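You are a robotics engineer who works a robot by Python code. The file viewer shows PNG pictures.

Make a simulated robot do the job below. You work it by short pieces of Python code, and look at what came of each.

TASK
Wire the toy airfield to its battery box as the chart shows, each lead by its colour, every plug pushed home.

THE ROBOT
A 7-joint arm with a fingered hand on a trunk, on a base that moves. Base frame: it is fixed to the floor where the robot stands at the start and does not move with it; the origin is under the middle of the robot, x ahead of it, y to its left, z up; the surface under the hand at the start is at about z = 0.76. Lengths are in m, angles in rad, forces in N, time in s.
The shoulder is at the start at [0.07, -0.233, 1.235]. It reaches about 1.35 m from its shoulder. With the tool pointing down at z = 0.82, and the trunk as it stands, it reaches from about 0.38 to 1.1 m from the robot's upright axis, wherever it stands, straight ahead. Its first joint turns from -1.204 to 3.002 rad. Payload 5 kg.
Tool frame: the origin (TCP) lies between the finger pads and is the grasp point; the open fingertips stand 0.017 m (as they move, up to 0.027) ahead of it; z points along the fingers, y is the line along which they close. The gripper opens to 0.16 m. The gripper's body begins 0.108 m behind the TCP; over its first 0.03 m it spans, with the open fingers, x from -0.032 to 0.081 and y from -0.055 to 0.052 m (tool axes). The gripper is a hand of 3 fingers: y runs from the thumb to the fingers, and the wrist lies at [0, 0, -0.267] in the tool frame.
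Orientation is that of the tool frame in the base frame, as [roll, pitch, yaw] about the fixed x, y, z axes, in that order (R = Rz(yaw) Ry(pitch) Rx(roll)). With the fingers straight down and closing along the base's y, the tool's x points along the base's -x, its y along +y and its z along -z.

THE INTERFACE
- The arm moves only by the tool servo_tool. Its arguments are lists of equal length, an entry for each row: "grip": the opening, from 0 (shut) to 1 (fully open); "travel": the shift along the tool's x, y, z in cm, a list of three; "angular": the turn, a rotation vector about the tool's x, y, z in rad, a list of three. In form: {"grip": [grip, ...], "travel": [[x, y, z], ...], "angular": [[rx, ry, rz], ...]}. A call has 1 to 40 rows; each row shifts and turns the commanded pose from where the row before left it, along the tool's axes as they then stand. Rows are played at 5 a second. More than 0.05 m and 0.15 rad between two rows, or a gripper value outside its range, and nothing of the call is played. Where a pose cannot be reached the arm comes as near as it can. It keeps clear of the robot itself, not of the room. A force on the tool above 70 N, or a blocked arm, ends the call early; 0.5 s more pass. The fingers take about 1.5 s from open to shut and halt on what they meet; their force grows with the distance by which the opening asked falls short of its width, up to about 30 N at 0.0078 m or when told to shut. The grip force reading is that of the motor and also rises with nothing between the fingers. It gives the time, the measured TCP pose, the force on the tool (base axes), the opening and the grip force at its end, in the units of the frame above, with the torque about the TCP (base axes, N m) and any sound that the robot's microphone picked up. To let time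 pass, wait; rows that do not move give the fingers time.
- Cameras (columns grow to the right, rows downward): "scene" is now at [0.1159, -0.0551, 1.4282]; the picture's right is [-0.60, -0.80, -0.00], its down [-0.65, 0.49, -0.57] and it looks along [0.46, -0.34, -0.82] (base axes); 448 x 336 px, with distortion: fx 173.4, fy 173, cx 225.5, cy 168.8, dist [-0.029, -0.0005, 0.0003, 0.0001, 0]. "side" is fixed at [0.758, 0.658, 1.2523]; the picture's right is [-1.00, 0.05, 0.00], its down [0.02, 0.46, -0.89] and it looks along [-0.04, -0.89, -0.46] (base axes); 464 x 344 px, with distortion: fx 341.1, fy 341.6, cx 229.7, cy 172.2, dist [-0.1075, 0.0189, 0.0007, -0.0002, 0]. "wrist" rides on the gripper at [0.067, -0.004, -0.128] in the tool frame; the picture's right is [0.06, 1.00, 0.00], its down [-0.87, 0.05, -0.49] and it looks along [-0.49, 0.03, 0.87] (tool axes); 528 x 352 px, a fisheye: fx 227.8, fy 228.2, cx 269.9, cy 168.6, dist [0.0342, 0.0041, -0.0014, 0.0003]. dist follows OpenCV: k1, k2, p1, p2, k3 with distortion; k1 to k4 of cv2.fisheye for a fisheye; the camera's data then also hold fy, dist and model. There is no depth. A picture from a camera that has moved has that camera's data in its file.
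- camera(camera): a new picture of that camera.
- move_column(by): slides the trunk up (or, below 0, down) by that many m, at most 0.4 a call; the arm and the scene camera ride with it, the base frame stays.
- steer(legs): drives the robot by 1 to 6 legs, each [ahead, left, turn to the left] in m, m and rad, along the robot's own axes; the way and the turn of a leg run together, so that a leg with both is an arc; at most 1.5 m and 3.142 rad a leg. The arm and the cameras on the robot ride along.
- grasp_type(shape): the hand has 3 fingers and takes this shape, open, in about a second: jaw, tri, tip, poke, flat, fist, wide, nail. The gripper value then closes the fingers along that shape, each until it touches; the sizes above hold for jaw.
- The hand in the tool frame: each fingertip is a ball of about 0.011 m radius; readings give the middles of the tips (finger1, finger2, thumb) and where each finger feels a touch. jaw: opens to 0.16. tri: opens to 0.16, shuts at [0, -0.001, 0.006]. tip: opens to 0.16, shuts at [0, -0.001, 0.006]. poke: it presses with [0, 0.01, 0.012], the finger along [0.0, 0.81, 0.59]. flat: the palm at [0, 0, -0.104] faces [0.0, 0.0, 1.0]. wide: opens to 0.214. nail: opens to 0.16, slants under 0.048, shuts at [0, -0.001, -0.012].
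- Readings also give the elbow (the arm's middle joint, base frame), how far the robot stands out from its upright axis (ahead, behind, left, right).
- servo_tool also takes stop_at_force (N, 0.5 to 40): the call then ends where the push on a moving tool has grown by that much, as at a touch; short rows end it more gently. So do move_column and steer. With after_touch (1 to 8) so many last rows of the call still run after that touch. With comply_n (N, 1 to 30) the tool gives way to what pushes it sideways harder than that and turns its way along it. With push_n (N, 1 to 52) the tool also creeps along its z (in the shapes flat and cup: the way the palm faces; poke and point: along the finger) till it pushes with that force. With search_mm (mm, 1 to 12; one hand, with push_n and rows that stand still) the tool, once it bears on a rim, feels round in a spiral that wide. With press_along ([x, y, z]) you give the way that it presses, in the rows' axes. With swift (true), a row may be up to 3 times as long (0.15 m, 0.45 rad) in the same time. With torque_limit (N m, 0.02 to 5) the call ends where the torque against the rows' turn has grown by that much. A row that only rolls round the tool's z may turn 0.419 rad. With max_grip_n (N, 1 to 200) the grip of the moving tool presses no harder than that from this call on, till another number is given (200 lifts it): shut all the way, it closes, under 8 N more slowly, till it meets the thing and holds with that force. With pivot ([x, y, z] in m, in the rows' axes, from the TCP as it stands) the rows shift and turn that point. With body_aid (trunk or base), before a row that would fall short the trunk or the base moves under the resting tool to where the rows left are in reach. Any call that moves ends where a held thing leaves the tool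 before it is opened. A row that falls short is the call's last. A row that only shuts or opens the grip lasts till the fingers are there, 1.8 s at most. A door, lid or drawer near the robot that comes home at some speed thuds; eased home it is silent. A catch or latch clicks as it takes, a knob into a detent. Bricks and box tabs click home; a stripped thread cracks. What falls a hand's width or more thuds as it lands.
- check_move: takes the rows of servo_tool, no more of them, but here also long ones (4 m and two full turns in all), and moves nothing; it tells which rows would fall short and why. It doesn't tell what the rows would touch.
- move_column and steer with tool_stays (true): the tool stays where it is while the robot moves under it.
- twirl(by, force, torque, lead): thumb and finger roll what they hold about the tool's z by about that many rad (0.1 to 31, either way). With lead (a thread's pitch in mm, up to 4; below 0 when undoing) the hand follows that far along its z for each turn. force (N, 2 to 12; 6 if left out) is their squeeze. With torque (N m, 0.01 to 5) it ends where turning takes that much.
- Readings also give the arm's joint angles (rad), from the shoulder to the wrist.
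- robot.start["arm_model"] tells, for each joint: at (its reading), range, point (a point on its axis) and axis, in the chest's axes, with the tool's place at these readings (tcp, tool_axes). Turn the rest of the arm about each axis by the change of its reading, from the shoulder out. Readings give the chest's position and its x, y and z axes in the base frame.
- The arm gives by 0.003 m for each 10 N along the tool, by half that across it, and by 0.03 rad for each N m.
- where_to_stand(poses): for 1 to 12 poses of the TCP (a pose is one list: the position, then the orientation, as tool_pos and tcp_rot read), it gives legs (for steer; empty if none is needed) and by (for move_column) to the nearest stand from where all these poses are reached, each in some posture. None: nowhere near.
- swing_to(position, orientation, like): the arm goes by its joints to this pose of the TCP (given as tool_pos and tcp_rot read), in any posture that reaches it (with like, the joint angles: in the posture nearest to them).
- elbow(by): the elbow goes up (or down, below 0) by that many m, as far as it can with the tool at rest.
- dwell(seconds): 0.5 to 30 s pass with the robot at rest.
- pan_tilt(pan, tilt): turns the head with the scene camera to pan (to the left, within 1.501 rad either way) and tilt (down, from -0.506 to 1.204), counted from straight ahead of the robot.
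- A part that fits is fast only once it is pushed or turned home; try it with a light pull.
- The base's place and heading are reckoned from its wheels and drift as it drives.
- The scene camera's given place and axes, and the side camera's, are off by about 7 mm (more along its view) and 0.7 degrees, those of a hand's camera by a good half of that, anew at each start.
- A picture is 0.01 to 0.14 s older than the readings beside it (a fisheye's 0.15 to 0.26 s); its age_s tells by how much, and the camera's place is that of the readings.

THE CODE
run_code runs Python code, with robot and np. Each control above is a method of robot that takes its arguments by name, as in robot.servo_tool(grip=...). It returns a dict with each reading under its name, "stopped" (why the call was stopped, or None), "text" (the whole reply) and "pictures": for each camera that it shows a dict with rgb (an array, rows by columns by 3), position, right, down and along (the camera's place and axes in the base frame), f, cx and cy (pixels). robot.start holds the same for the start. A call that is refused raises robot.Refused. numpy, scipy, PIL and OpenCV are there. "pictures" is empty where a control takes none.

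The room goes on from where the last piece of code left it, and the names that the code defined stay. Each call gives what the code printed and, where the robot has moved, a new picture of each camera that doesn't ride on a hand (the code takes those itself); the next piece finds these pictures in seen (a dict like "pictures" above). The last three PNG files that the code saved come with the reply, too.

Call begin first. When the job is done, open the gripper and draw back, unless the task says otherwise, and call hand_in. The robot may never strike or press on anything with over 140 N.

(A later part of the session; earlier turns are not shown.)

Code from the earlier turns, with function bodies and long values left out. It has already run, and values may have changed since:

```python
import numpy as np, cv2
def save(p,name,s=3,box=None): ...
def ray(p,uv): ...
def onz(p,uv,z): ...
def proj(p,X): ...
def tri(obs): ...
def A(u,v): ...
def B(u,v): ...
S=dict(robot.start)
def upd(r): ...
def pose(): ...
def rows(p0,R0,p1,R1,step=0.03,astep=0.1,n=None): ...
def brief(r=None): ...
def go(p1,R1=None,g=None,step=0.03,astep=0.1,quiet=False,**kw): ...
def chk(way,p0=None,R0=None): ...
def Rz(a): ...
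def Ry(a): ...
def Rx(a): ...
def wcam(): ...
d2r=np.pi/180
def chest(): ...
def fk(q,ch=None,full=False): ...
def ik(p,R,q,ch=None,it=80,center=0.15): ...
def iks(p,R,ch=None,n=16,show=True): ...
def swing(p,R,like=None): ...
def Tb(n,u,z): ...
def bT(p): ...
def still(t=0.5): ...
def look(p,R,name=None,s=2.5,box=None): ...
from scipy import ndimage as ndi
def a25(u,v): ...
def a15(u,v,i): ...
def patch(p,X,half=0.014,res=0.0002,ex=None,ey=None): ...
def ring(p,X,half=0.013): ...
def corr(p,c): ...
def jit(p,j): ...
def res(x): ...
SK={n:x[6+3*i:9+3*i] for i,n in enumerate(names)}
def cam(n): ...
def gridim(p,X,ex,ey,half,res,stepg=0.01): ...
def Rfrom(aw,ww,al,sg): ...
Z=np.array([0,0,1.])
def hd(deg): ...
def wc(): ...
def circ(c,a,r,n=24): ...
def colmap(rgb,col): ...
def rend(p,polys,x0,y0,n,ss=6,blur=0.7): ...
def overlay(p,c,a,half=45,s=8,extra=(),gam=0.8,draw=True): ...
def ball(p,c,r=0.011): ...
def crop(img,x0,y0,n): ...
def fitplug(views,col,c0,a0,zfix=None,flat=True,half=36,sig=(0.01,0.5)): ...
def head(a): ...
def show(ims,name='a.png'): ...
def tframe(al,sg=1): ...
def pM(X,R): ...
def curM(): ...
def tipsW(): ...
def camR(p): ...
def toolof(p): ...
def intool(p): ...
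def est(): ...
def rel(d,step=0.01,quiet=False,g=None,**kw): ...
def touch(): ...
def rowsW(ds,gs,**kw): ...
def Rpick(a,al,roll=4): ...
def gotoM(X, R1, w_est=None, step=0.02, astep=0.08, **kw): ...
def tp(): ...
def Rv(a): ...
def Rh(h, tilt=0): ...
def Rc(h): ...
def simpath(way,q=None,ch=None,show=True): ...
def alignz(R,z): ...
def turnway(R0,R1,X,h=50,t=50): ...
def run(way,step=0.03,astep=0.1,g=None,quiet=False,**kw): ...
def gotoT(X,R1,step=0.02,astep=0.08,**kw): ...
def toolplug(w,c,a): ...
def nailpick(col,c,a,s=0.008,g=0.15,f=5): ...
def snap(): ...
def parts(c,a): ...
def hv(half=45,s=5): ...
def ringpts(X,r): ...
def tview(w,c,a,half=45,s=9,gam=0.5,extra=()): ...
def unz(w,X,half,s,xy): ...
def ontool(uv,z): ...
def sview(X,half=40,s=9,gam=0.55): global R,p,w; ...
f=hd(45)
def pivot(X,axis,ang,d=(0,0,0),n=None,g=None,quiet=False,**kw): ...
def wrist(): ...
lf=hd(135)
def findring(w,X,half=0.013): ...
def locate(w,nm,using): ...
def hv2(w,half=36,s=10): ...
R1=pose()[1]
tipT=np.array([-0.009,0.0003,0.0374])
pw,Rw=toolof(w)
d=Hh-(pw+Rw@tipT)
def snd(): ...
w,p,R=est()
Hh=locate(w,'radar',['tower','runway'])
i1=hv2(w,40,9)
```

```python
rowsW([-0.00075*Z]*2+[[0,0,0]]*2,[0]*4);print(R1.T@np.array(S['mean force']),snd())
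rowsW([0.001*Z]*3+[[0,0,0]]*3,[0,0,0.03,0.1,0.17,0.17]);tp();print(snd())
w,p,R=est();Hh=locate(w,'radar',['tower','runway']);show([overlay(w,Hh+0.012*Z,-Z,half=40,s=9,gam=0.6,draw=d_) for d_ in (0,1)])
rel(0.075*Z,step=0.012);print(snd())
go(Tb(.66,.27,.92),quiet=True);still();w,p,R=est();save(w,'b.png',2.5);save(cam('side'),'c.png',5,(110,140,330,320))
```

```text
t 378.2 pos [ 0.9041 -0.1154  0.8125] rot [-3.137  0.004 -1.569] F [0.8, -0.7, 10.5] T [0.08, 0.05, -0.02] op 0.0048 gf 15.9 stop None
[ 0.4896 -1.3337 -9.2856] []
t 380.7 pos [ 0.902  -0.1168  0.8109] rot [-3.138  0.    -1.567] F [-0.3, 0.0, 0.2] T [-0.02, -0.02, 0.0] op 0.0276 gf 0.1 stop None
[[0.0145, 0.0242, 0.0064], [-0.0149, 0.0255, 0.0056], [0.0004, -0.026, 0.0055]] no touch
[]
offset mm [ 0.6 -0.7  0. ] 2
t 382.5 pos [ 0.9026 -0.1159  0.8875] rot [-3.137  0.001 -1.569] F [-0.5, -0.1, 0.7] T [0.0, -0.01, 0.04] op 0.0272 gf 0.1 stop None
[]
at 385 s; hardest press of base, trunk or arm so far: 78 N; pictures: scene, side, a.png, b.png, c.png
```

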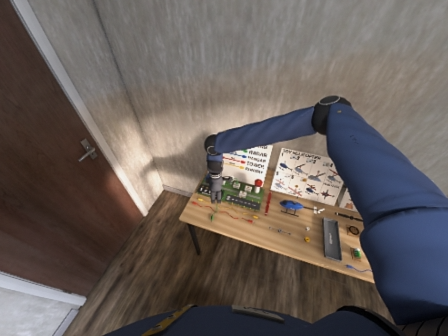

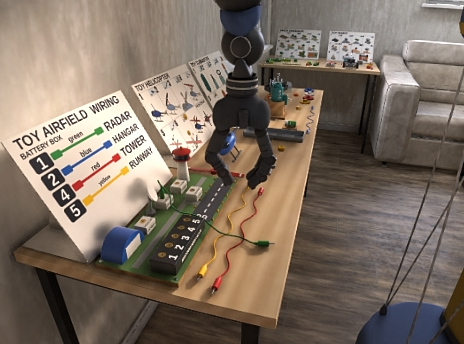

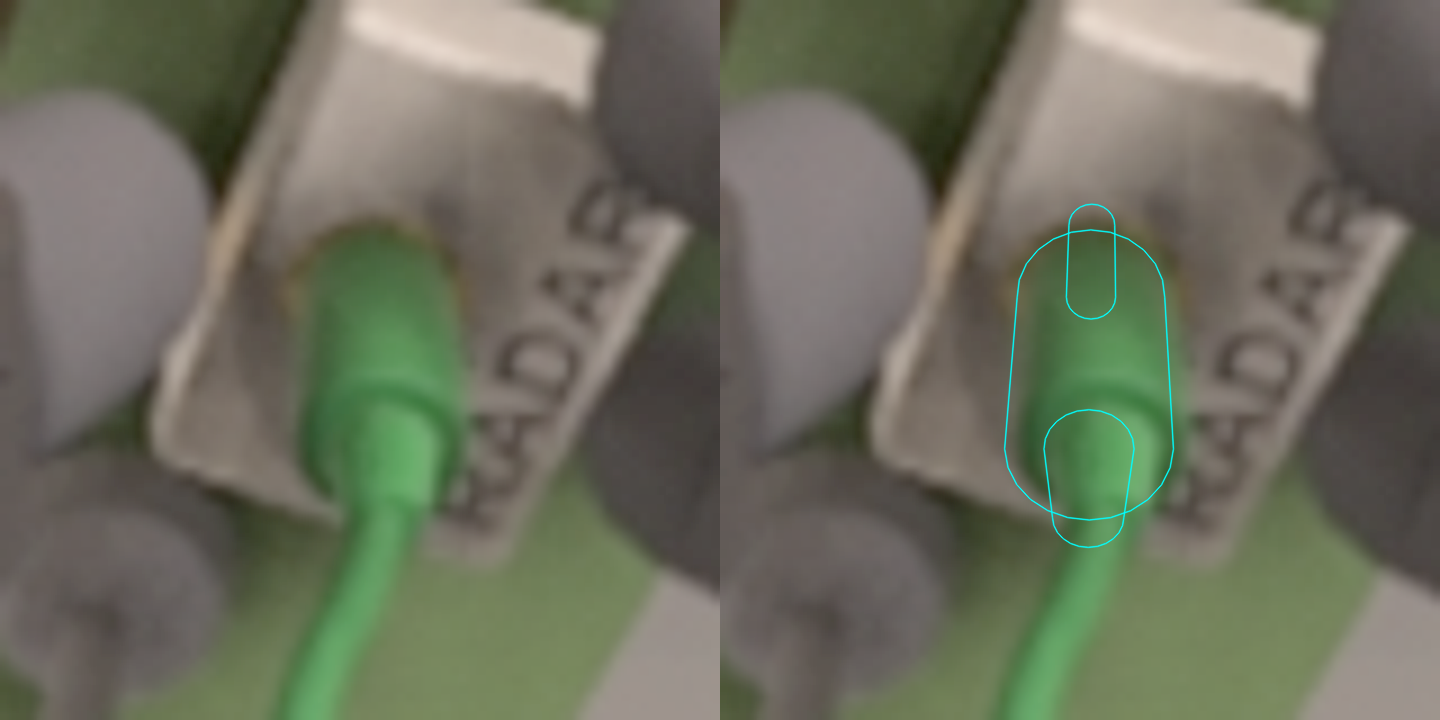

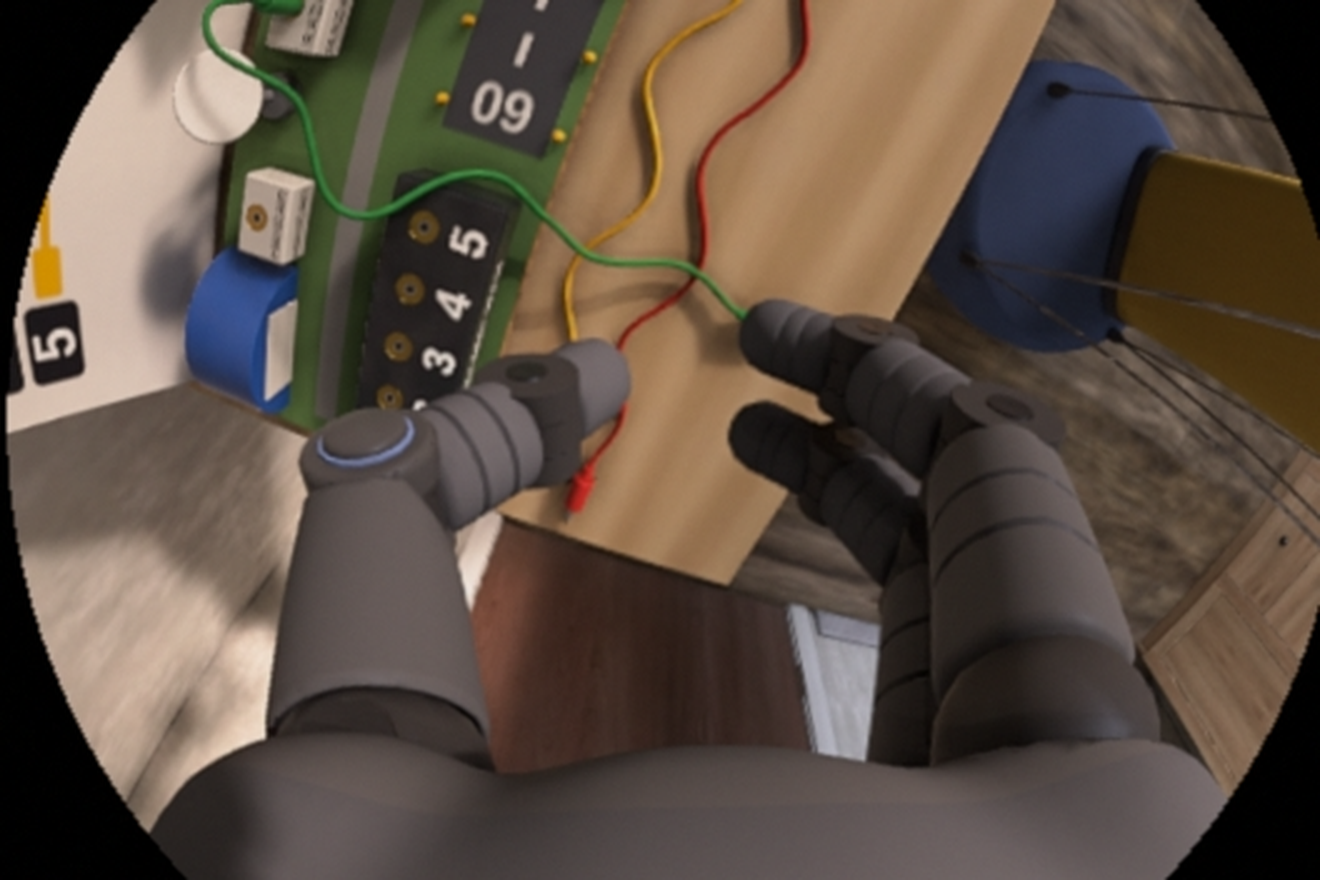

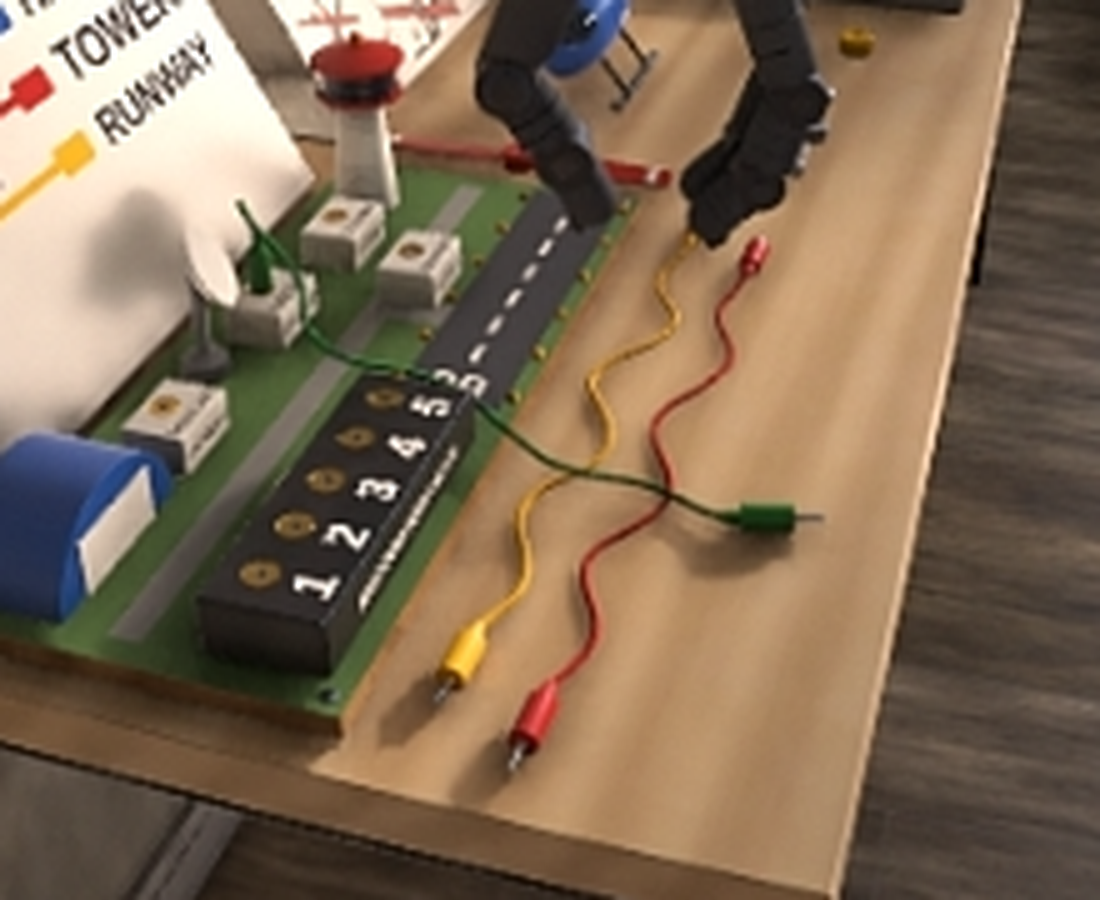

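```python
upd(robot.grasp_type(shape='nail'));rowsW([[0,0,0]],[0.2],max_grip_n=200);rowsW([[0,0,0]]*3,[0.2]*3)
go(Tb(.61,.31,.84),Rc(-30),quiet=True);still();w,p,R=est()
def blob(w,col,X,rad=0.05):
    im,Q=patch(w,np.array(X),rad,0.0005);m=(colmap(im,col)>0.5).astype(np.uint8)
    dt=cv2.distanceTransform(m,cv2.DIST_L2,5);core=dt>min(7,dt.max()*0.7)
    lab,n=ndi.label(core);i,j=np.unravel_index(dt.argmax(),dt.shape);P_=Q[lab==lab[i,j]]
    c=P_.mean(0);U,s_,Vt=np.linalg.svd(P_-c,full_matrices=False);a=Vt[0]
    Pm=Q[m>0];t=(Pm-c)@a;nr=np.linalg.norm(Pm-c,axis=1)<0.026
    if (nr&(t>0.014)).sum()>(nr&(t<-0.014)).sum(): a=-a
    return c,a
c2,a2=blob(w,'green',Tb(.61,.31,.766));c2,a2=fitplug([w],'green',c2,a2,zfix=0.766);print(bT(c2),head(a2))
show([overlay(w,c2,a2,half=70,s=6,gam=0.7)])
o=iks(np.r_[c2[:2],0.76],Rv(a2));print(S['joint angles'])
```

```text
t 389.0 pos [0.7104 0.0271 0.9205] rot [-3.137  0.001 -1.57 ] F [-0.3, -0.4, 0.5] T [-0.01, -0.01, 0.0] op 0.0326 gf 0.1 stop None
t 389.7 pos [0.7104 0.0271 0.9205] rot [-3.137 -0.001 -1.568] F [-0.6, -0.1, -0.2] T [-0.02, 0.01, -0.01] op 0.0328 gf 0.1 stop None
[0.6004 0.2794 0.766 ] -163.3667233220253
[ 1.23  0.21 -1.96  1.49 -1.08 -0.29 -1.81] 0.39 [ 0.6  -0.31  1.32]
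[ 0.19 -0.04 -0.56  1.57  0.37 -1.76  1.82] 0.25 [ 0.21 -0.19  0.97]
[ 0.15 -0.15 -0.29  1.56 -0.54 -1.76  2.46] 0.24 [ 0.19 -0.14  0.98]
[ 0.84  0.25 -1.32  1.42 -1.47 -0.7  -2.05] 0.0 [ 0.49 -0.34  1.16]
[1.477, 0.106, -2.154, 1.562, -0.984, -0.093, -0.808]
at 392 s; hardest press of base, trunk or arm so far: 78 N; pictures: scene, side, a.png
```

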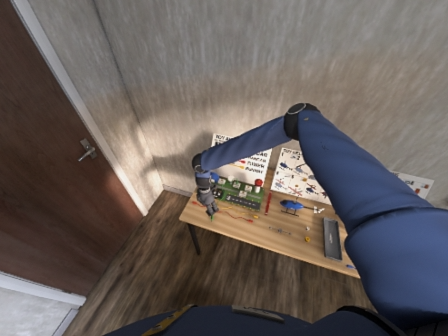

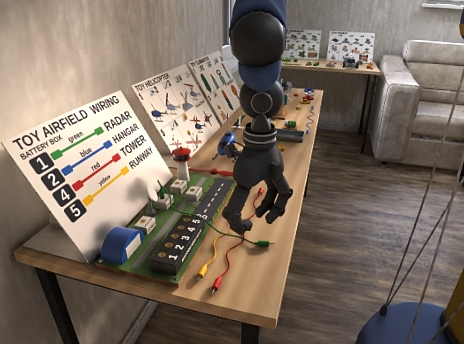

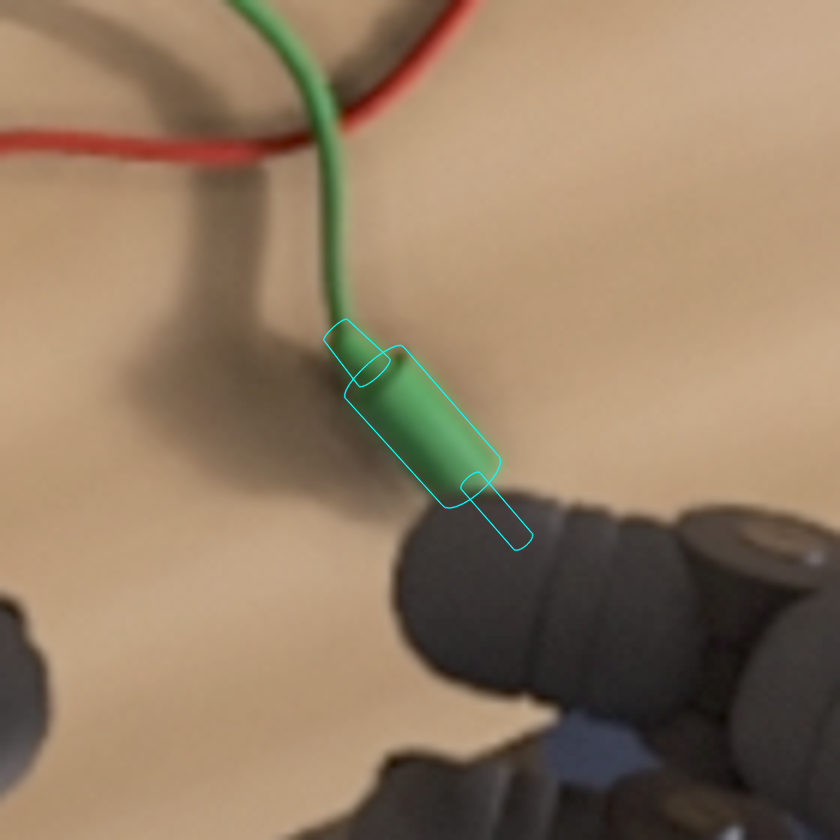

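```python
go(Tb(.58,.28,.92),quiet=True)
Xs=Tb(.58,.28,.90);Rs=Rh(25,60)
q,e,m,pts=ik(Xs,Rs,[0.19,-0.04,-0.56,1.57,0.37,-1.5,1.82],center=0.03);print(q,e,m,bT(pts[3]))
swing(Xs,Rs,q)
def lvl(h,pitch=5,roll=4): return Rh(h,pitch)@Rz(-roll*d2r)
tipT0=np.array([-0.032,-0.002,-0.006])
Rl=lvl(45)
chk([(np.r_[c2[:2],0.80],Rv(a2)),(np.r_[c2[:2],0.758],Rv(a2)),(Tb(.63,.29,.83),Rv(a2)),(Tb(.70,.36,.87),Rl),(SK['s1']-0.007*Z-Rl@tipT0,Rl)])
```

```text
[ 0.3344  0.3205 -1.0963  1.975   0.6213 -1.5611  1.9975] 7.346439947868325e-16 0.446067924311943 [ 0.3786 -0.2624  1.0188]
t 399.3 pos [0.6415 0.0642 0.8999] rot [-3.138 -0.525  0.085] F [-0.4, 0.2, -0.1] T [-0.01, 0.02, 0.02] op 0.0329 gf 0.1 stop None
[0.365, 0.323, -1.14, 1.972, 0.684, -1.576, 1.976] [0.2777, -0.3828, 1.0214]
11 every row is in reach
fingertips at the last pose, as now bent (base frame): [[0.882, 0.104, 0.844], [0.88, 0.102, 0.814], [0.857, 0.152, 0.825]]
at 399 s; hardest press of base, trunk or arm so far: 78 N; pictures: scene, side
```

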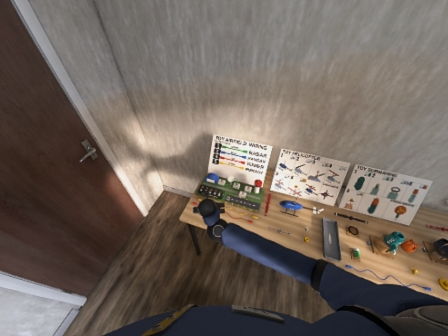

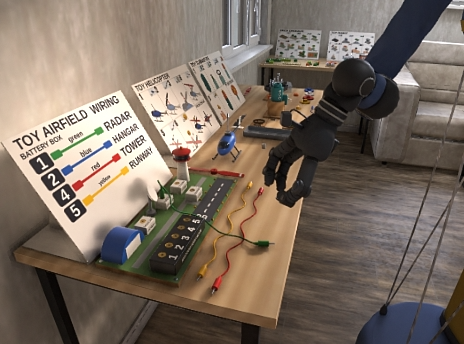

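```python
go(np.r_[c2[:2],0.80],Rv(a2));still();print(S['joint angles'])
w,p,R=est();c2,a2=fitplug([w],'green',c2,a2,zfix=0.766)
c2,a2,i1=nailpick('green',c2,a2,s=0.008)
rowsW([[0,0,0]]*8,[0.15]*8,push_n=3);tp()
rowsW([[0,0,0]]*8,[0.0]*8,push_n=3,max_grip_n=25);tp()
i2=hv(50,7)
rel([0,0,0.012],step=0.006);tp();i3=hv(50,7)
show([i1,i2,i3])
```

```text
t 401.0 pos [0.6587 0.0573 0.8005] rot [ 3.14   0.005 -0.059] F [0.4, -0.5, -0.3] T [0.05, 0.0, 0.03] op 0.0329 gf 0.0 stop None
[0.265, 0.017, -0.702, 1.613, 0.665, -1.866, 1.669]
plug [0.5984 0.2776 0.766 ] -162.90897304169516 (array([-0.009 , -0.0005,  0.01  ]), array([-1.    ,  0.0078,  0.003 ]))
plug [0.6005 0.2781 0.766 ] -163.7727496178176 (array([-0.0083, -0.001 , -0.0023]), array([-0.9999, -0.0142,  0.0025]))
t 405.9 pos [0.6657 0.0534 0.7589] rot [-3.141  0.001 -0.051] F [-1.1, -0.4, 1.5] T [-0.04, -0.01, 0.0] op 0.0236 gf 0.0 stop None
[[0.0153, 0.0218, -0.013], [-0.015, 0.0218, -0.0118], [0.0009, -0.0236, -0.0134]] [[0.0158, 0.0182, -0.0012], [-0.014, 0.0192, -0.0013], None]
t 408.0 pos [0.6656 0.0532 0.7592] rot [-3.141  0.001 -0.051] F [0.6, 0.4, 3.5] T [-0.06, 0.03, -0.01] op 0.0241 gf 0.0 stop None
[[0.0156, 0.0229, -0.0123], [-0.0151, 0.0219, -0.0115], [0.0009, -0.0236, -0.0134]] [[0.0159, 0.0176, -0.0014], [-0.0142, 0.0167, -0.0011], None]
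t 410.2 pos [0.6655 0.0535 0.7586] rot [-3.141  0.001 -0.051] F [0.5, -0.6, 2.1] T [-0.01, -0.01, -0.02] op 0.0037 gf 24.9 stop None
[[0.0147, 0.0106, -0.0135], [-0.0151, 0.0106, -0.0122], [-0.0002, -0.0144, -0.015]] [[0.0106, 0.0048, -0.0088], [-0.014, 0.004, -0.0096], [-0.0015, -0.0063, -0.0103]]
t 411.1 pos [0.6662 0.0545 0.7696] rot [-3.141  0.001 -0.051] F [0.0, 0.4, 0.8] T [0.0, 0.0, -0.02] op 0.0022 gf 17.5 stop None
[[0.0153, 0.0103, -0.0117], [-0.0147, 0.0109, -0.0109], [-0.0002, -0.0144, -0.015]] [[0.0102, 0.0036, -0.0062], [-0.0134, 0.0041, -0.0097], [-0.0023, -0.0057, -0.0088]]
at 411 s; hardest press of base, trunk or arm so far: 78 N; pictures: scene, side
```

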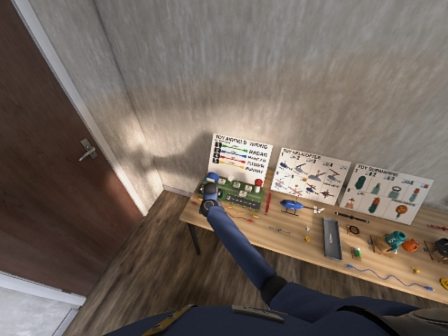

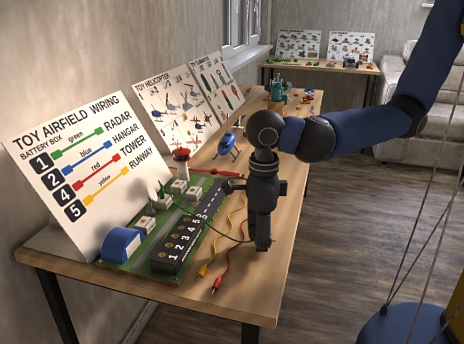

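```python
def hover(nm,Rl,tip,via,**kw):
    way=via+[(SK[nm]+0.03*Z-Rl@tip,Rl),(SK[nm]+0.010*Z-Rl@tip,Rl)]
    run(way,step=0.025,astep=0.13,**kw);still(0.5);tp();print('wrist',bT(wrist()))
    return pinview(nm)
def pinview(nm):
    global w,p,R,VC
    w,p,R=est();pw,Rw=toolof(w);VC=pw+Rw@np.array([-0.018,-0.001,-0.006])
    im=overlay(w,VC,None,half=55,s=9,gam=0.5).copy()
    for k in range(0,990,100):
        cv2.putText(im,str(k),(k+2,12),cv2.FONT_HERSHEY_SIMPLEX,0.4,(255,255,0));cv2.putText(im,str(k),(2,k+12),cv2.FONT_HERSHEY_SIMPLEX,0.4,(255,255,0))
        cv2.line(im,(k,0),(k,10),(255,255,0));cv2.line(im,(0,k),(10,k),(255,255,0))
    # a vertical line over the socket, for the lean
    q=(proj(w,np.array([SK[nm]+0.05*Z,SK[nm]+0.06*Z]))-(np.floor(proj(w,VC))-55)+0.5)*9
    show([im]);return w
w=hover('s1',Rl,tipT0,[(Tb(.63,.29,.82),pose()[1]),(Tb(.70,.36,.87),Rl)],max_grip_n=15)
save(cam('side'),'b.png',5,(110,150,350,330))
```

```text
t 416.0 pos [0.8812 0.1312 0.8446] rot [ 2.437 -1.46   1.148] F [0.0, 0.7, -0.4] T [0.03, -0.01, -0.02] op 0.0019 gf 4.3 stop None
[0.159, 0.021, -0.545, 1.33, 0.087, 0.024, 1.606] [ 0.26 -0.15  0.96]
[[0.0149, 0.0101, -0.0114], [-0.0149, 0.0106, -0.0115], [-0.0003, -0.0138, -0.0131]] [[0.0106, 0.0039, -0.0042], [-0.0129, 0.0037, -0.0065], [-0.003, -0.0054, -0.0075]]
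wrist [0.597  0.2369 0.8679]
at 416 s; hardest press of base, trunk or arm so far: 78 N; pictures: scene, side, a.png, b.png
```

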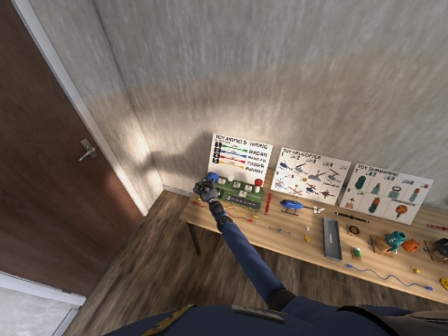

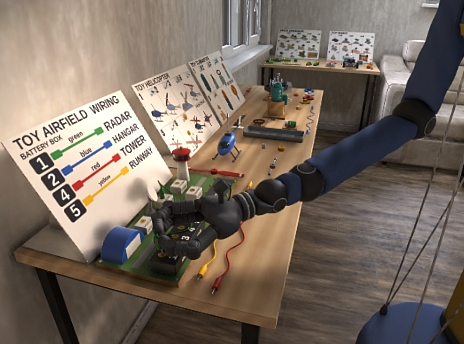

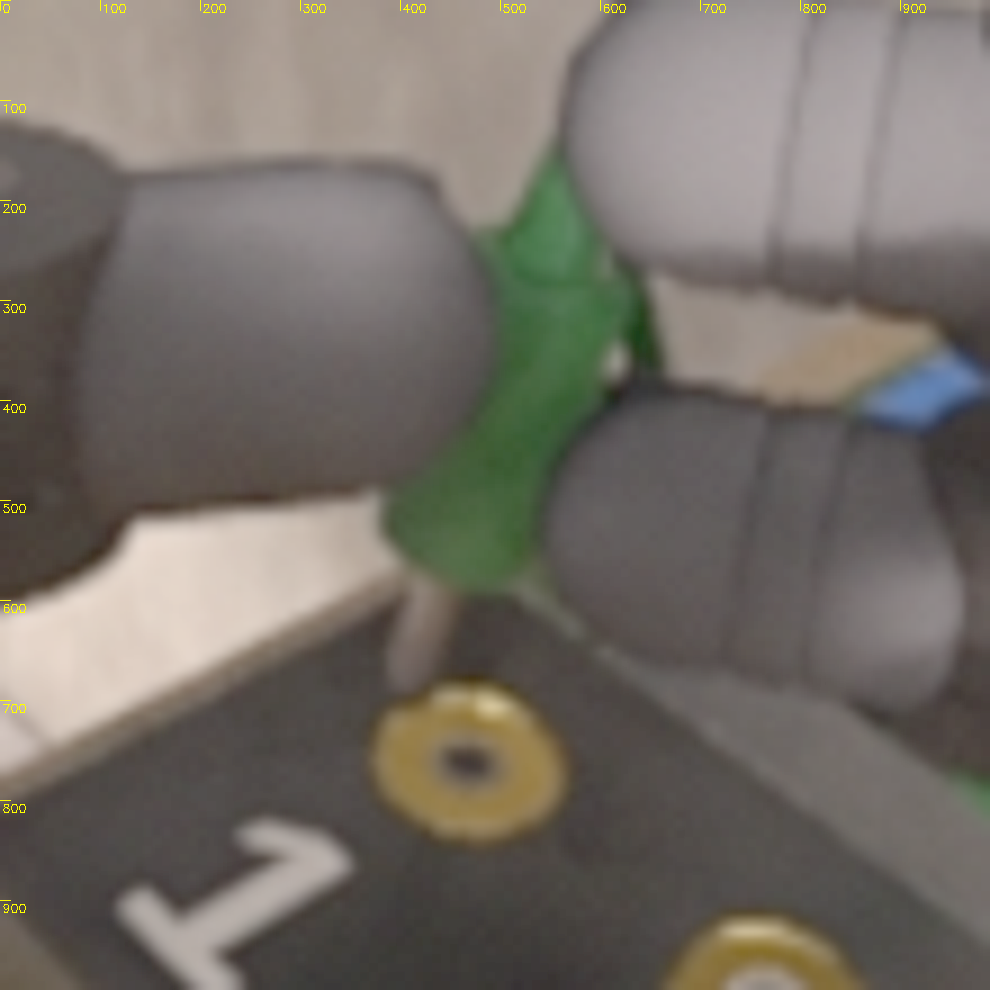

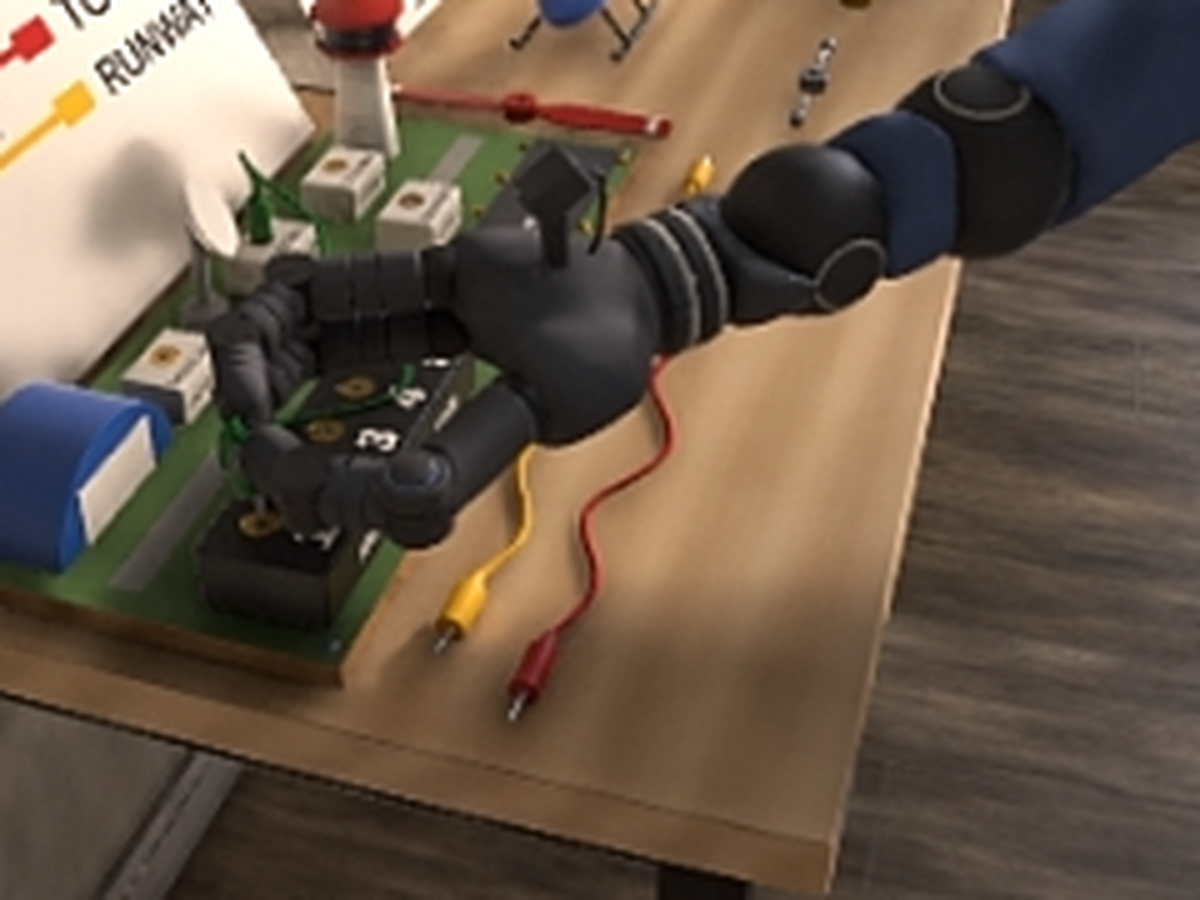

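```python
def aim(nm,tipxy,rearxy,holexy,h,pitch=7,ztip=-0.006,depth=0.008):
    global tipT,Hh,Rl
    tipT=ontool(unz(w,VC,55,9,tipxy),ztip);rear=ontool(unz(w,VC,55,9,rearxy),ztip+0.002)
    a=tipT-rear;a/=np.linalg.norm(a);roll=np.degrees(np.arctan2(-a[1],-a[0]))
    Hh=onz(w,unz(w,VC,55,9,holexy),SK[nm][2]);print('tip',tipT,'roll',roll,'hole off',bT(Hh-SK[nm])*1000)
    Rl=lvl(h,pitch,roll);pw,Rw=toolof(w);p0,R0=pose()
    X=Hh+0.004*Z-Rl@tipT
    assert (X-0.267*Rl[:,2])[2]-0.004-depth>0.85
    go(p0+(X-pw),(Rl@Rw.T)@R0,step=0.005,astep=0.06,quiet=True)
    rel(-(0.004+depth)*Z,step=0.0012,stop_at_force=3);tp();print('wrist',bT(wrist()))
    return seatview(nm)
def seatview(nm,ref=None):
    global w,p,R
    w,p,R=est();pw,Rw=toolof(w);print('tip-hole mm',bT(pw+Rw@tipT-Hh)*1000)
    show([overlay(w,Hh+0.019*Z,-Z,half=45,s=8,gam=0.45,draw=dd) for dd in (False,True)])
aim('s1',(407,696),(550,258),(466,763),45)
```

```text
tip [-0.0369 -0.0073 -0.006 ] roll 12.871471845707582 hole off [0.012  0.7029 0.    ]
t 419.7 pos [0.8823 0.1331 0.8352] rot [ 2.06  -1.311  1.529] F [-0.6, 1.0, -1.2] T [0.05, 0.01, 0.0] op 0.0005 gf 15.1 stop stopped in row 9: the force on the tool changed by as much as was asked; the commanded pose now lies on the row's line, as far along as the tool got
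[[0.0157, 0.0091, -0.0113], [-0.0142, 0.0114, -0.0115], [-0.0003, -0.0142, -0.0127]] [[0.0103, 0.0034, -0.0048], [-0.0109, 0.0024, -0.0047], [-0.0043, -0.0057, -0.0051]]
wrist [0.5956 0.24   0.8674]
tip-hole mm [-1.9919 -1.0575 -4.1413]
at 420 s; hardest press of base, trunk or arm so far: 78 N; pictures: scene, side, a.png
```

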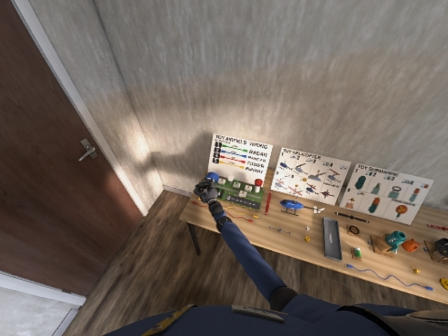

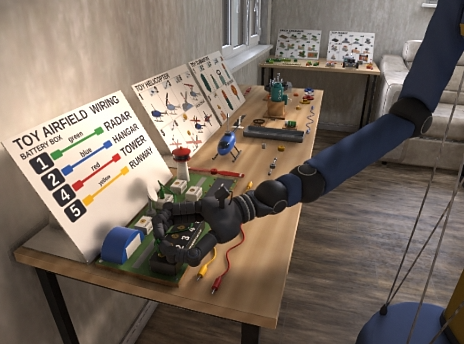

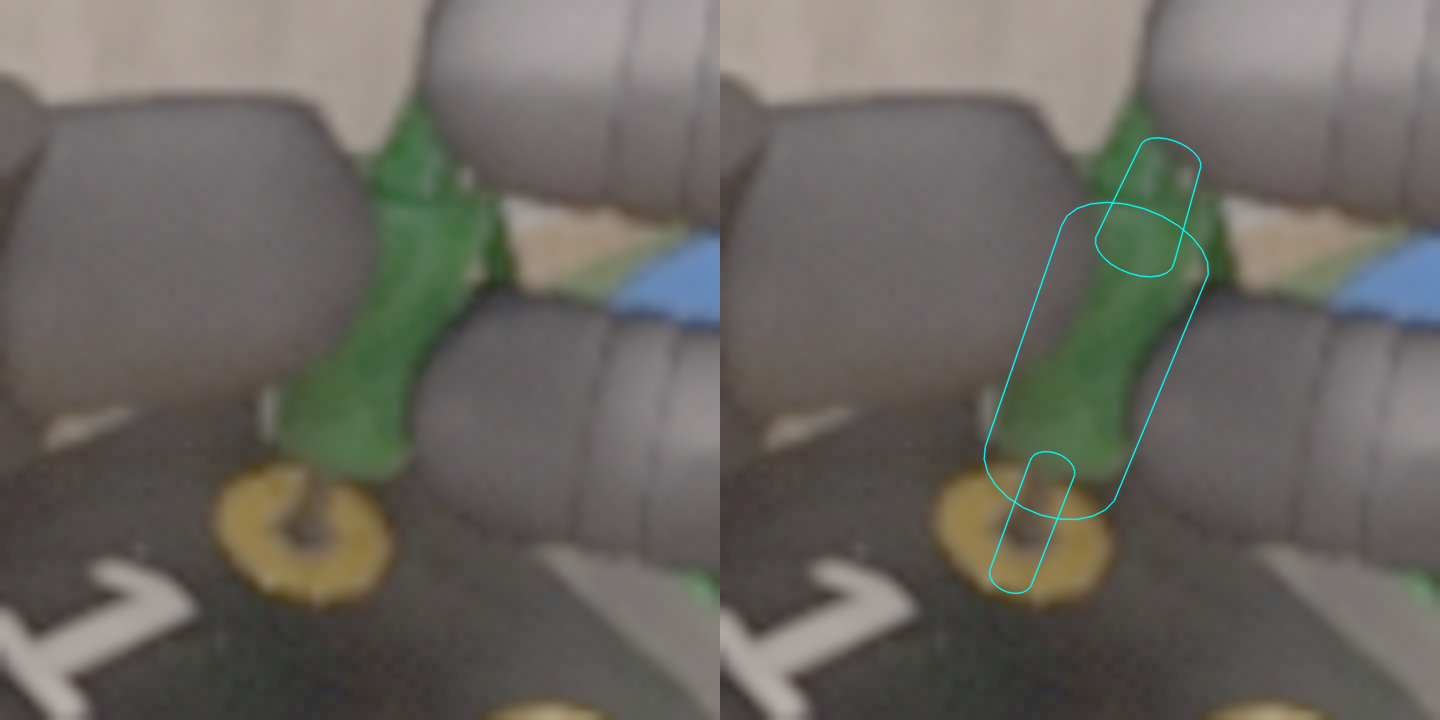

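```python
pivot(Hh-0.002*Z,lf,-2*d2r,d=-0.001*Z-0.001*f,n=2,quiet=True)
rowsW([-0.0012*Z-0.0003*f]*4,[0]*4,stop_at_force=5);tp();print('wrist',bT(wrist()))
seatview('s1')
```

```text
t 421.8 pos [0.8785 0.1302 0.832 ] rot [ 1.923 -1.327  1.66 ] F [0.4, 0.9, -0.6] T [0.04, -0.05, -0.03] op 0.0001 gf 15.1 stop stopped in row 4: the force on the tool changed by as much as was asked; the commanded pose now lies on the row's line, as far along as the tool got
[[0.0152, 0.0085, -0.0119], [-0.0154, 0.0101, -0.0108], [0.0006, -0.014, -0.0116]] [[0.0112, 0.0024, -0.005], [-0.0117, 0.0025, -0.0056], [-0.0039, -0.0072, -0.0049]]
wrist [0.592  0.2355 0.8542]
tip-hole mm [-2.0133 -1.7321 -6.1211]
at 422 s; hardest press of base, trunk or arm so far: 78 N; pictures: scene, side, a.png
```

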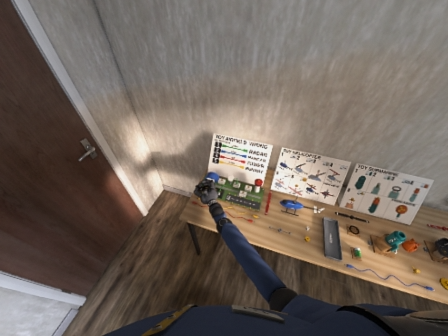

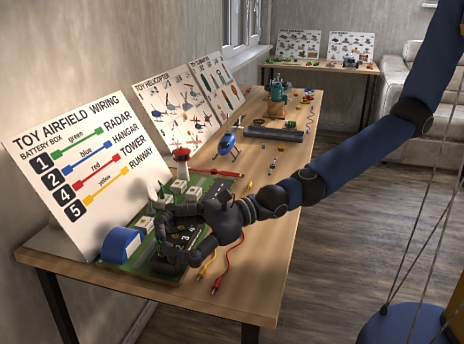

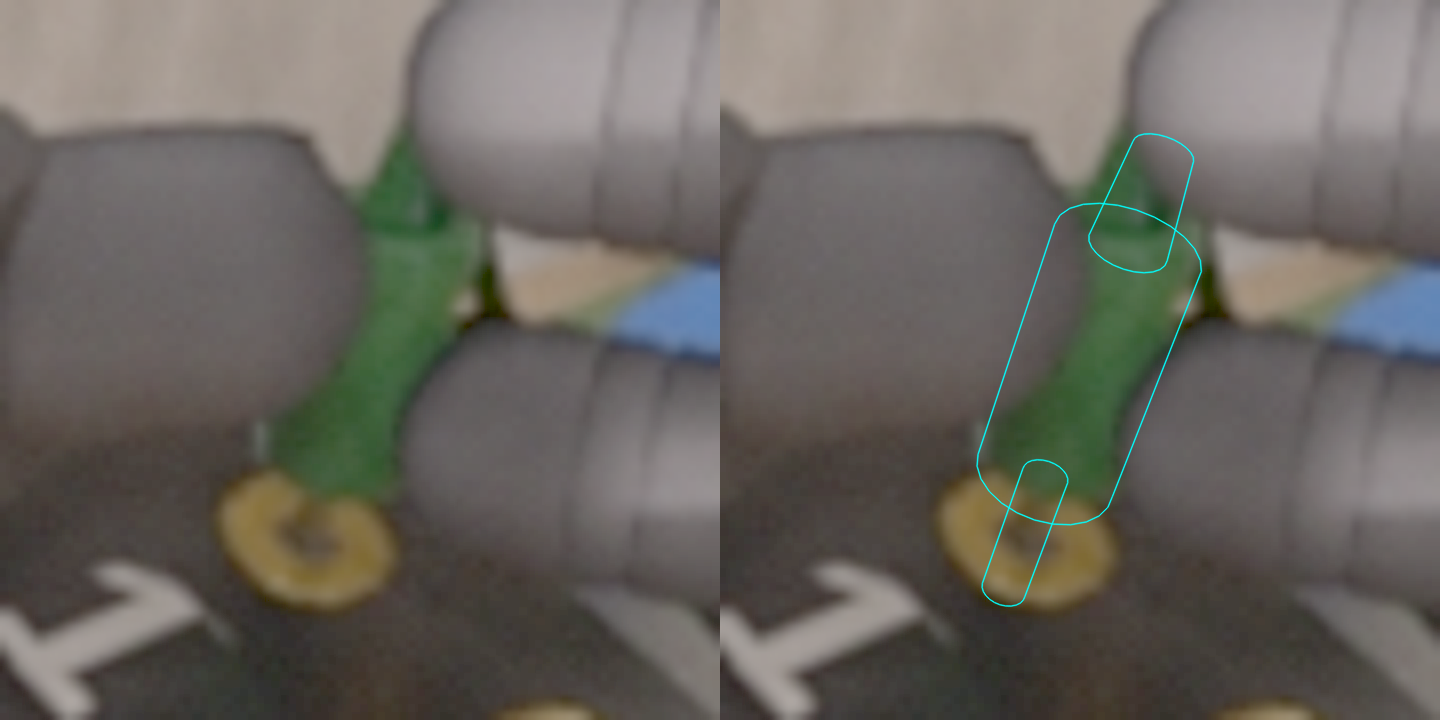

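```python
rowsW([-0.001*Z]*3+[[0,0,0]]*2,[0]*5);print(S['mean force'],bT(wrist()));tp()
def release():
    rowsW([[0,0,0]]*2+[0.0005*Z]*4+[[0,0,0]]*1,[0.03,0.06,0.09,0.12,0.15,0.17,0.17]);tp()
release();still();seatview('s1');save(cam('side'),'b.png',6,(110,150,300,300))
```

```text
t 422.9 pos [0.8784 0.1302 0.832 ] rot [ 1.919 -1.326  1.665] F [0.0, 2.2, 3.3] T [0.03, 0.01, -0.01] op 0.0001 gf 15.5 stop None
[0.04, 0.94, 3.17] [0.5921 0.2353 0.8541]
[[0.0152, 0.0085, -0.0119], [-0.0147, 0.0111, -0.0105], [0.0006, -0.014, -0.0116]] [[0.0101, 0.0039, -0.0039], [-0.0124, 0.0041, -0.0044], [-0.0039, -0.0056, -0.0051]]
t 425.7 pos [0.8786 0.1302 0.8322] rot [ 1.924 -1.325  1.658] F [-0.2, 0.2, 0.4] T [-0.02, -0.02, 0.02] op 0.0262 gf 0.0 stop None
[[0.0153, 0.024, -0.0116], [-0.0149, 0.0236, -0.0111], [0.0002, -0.0261, -0.0132]] no touch
tip-hole mm [-1.9205 -1.6966 -6.0214]
at 426 s; hardest press of base, trunk or arm so far: 78 N; pictures: scene, side, a.png, b.png
```

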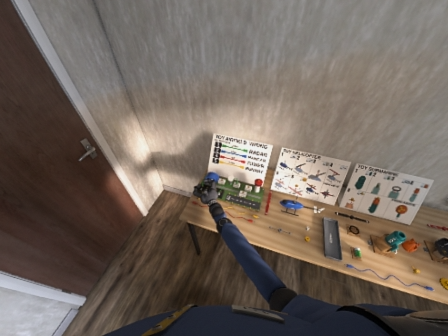

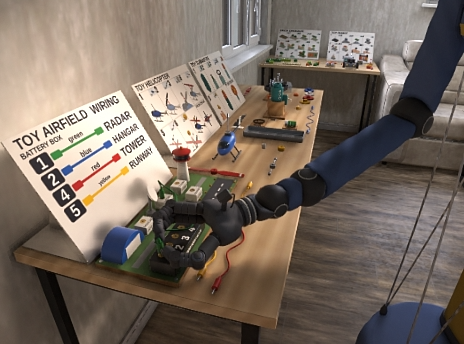

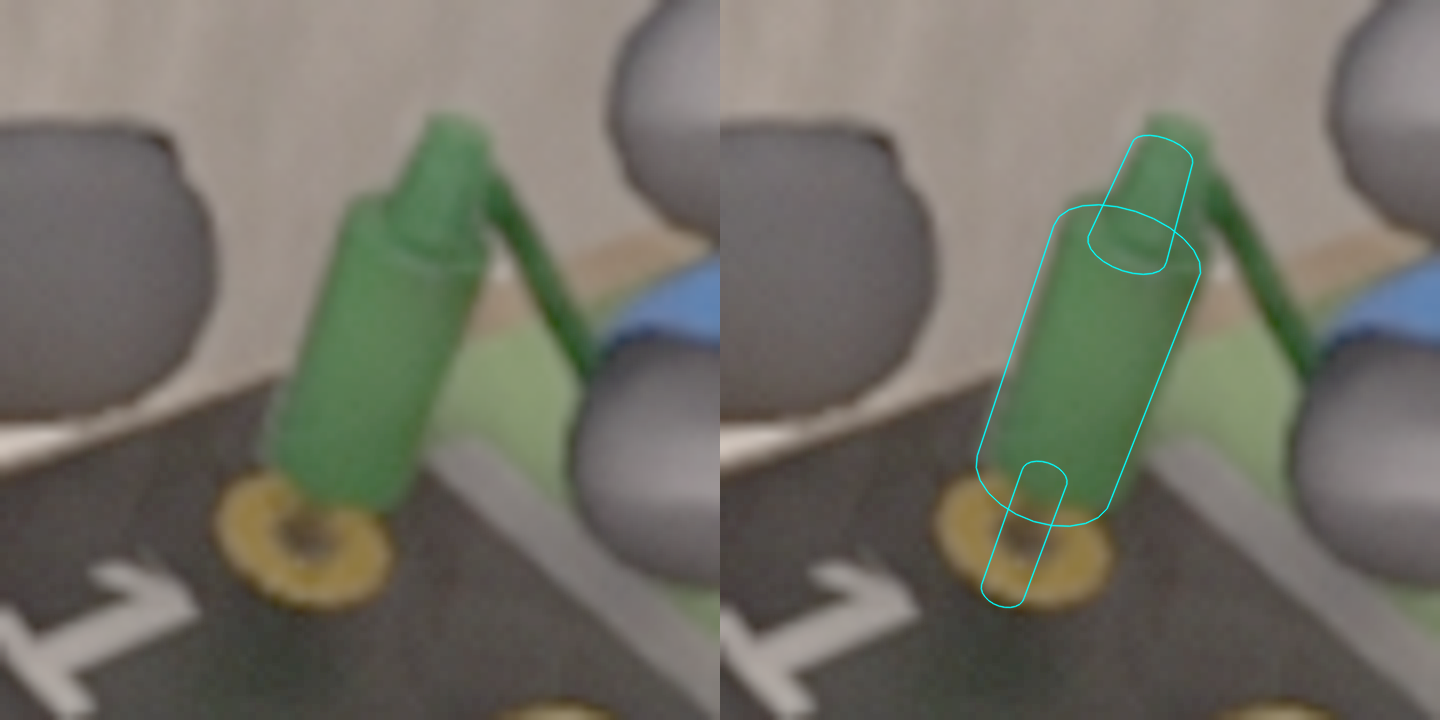

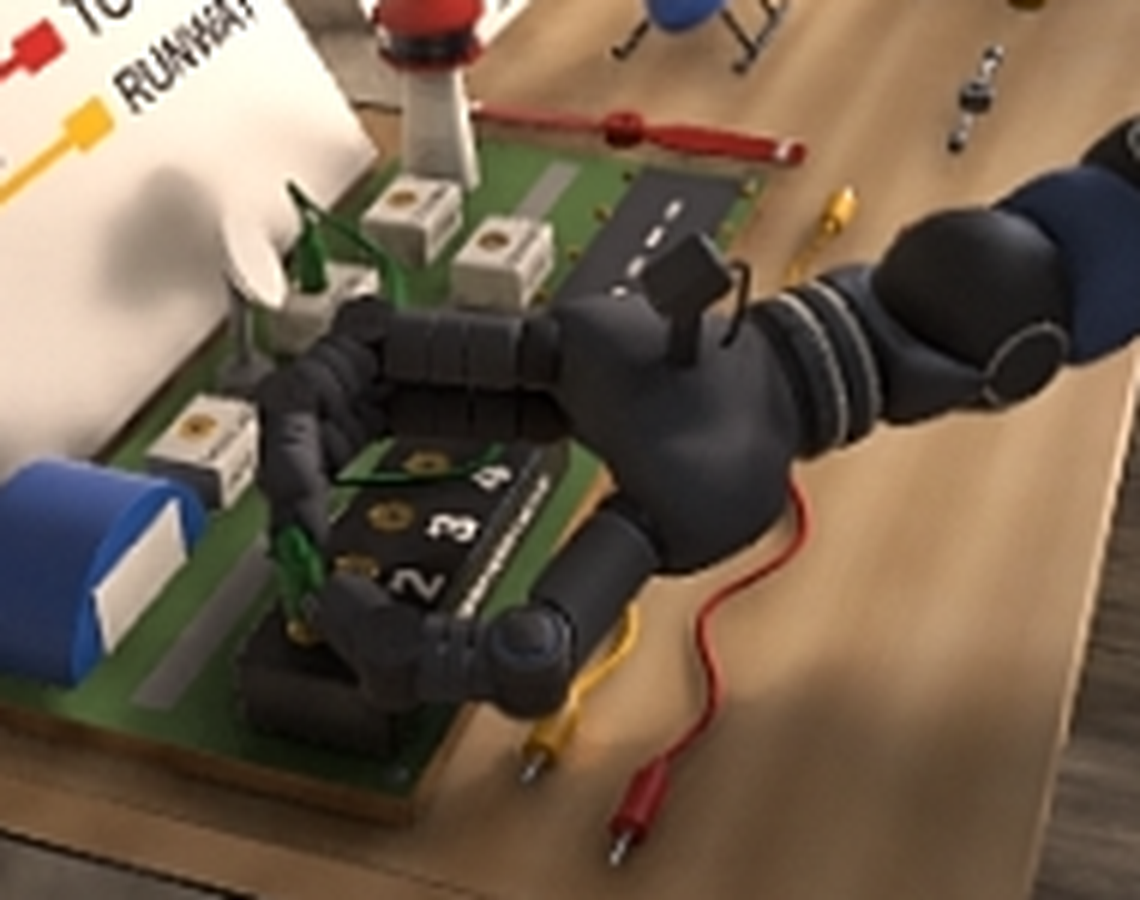

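```python
p0,R0=pose()
go(p0-0.02*f+0.012*Z,step=0.008,quiet=True);go(p0-0.04*f+0.07*Z,step=0.015,quiet=True)
Xg=Tb(.72,.38,.93)
way=[(Tb(.72,.37,.92),pose()[1])]+turnway(pose()[1],Rc(180),Xg)
chk(way+[(SK['s1']+0.03*Z,Rc(180))])
run(way)
upd(robot.grasp_type(shape='tip'));rowsW([[0,0,0]],[0.4],max_grip_n=200)
go(SK['s1']+0.09*Z,Rc(180));still()
w,p,R=est();save(w,'a.png',2.5);save(cam('side'),'b.png',5,(110,150,350,330))
```

```text
16 every row is in reach
fingertips at the last pose, as now bent (base frame): [[0.868, 0.156, 0.845], [0.896, 0.146, 0.845], [0.865, 0.104, 0.846]]
t 437.1 pos [0.8075 0.1113 0.9309] rot [ 3.134 -0.004  2.798] F [0.6, -0.4, 0.7] T [-0.01, 0.0, -0.03] op 0.0263 gf 0.1 stop None
[1.255, 0.124, -1.515, 1.229, -1.466, -0.3, 1.422] [ 0.66 -0.04  1.34]
t 440.5 pos [0.8075 0.1112 0.9308] rot [-3.142 -0.001  2.798] F [0.5, 1.3, -1.6] T [-0.03, 0.0, 0.01] op 0.0622 gf 0.0 stop None
t 441.6 pos [0.8723 0.1281 0.894 ] rot [-3.139 -0.009  2.788] F [-0.2, 0.0, 0.9] T [0.01, -0.02, 0.0] op 0.0625 gf 0.2 stop None
at 442 s; hardest press of base, trunk or arm so far: 78 N; pictures: scene, side, a.png, b.png
```

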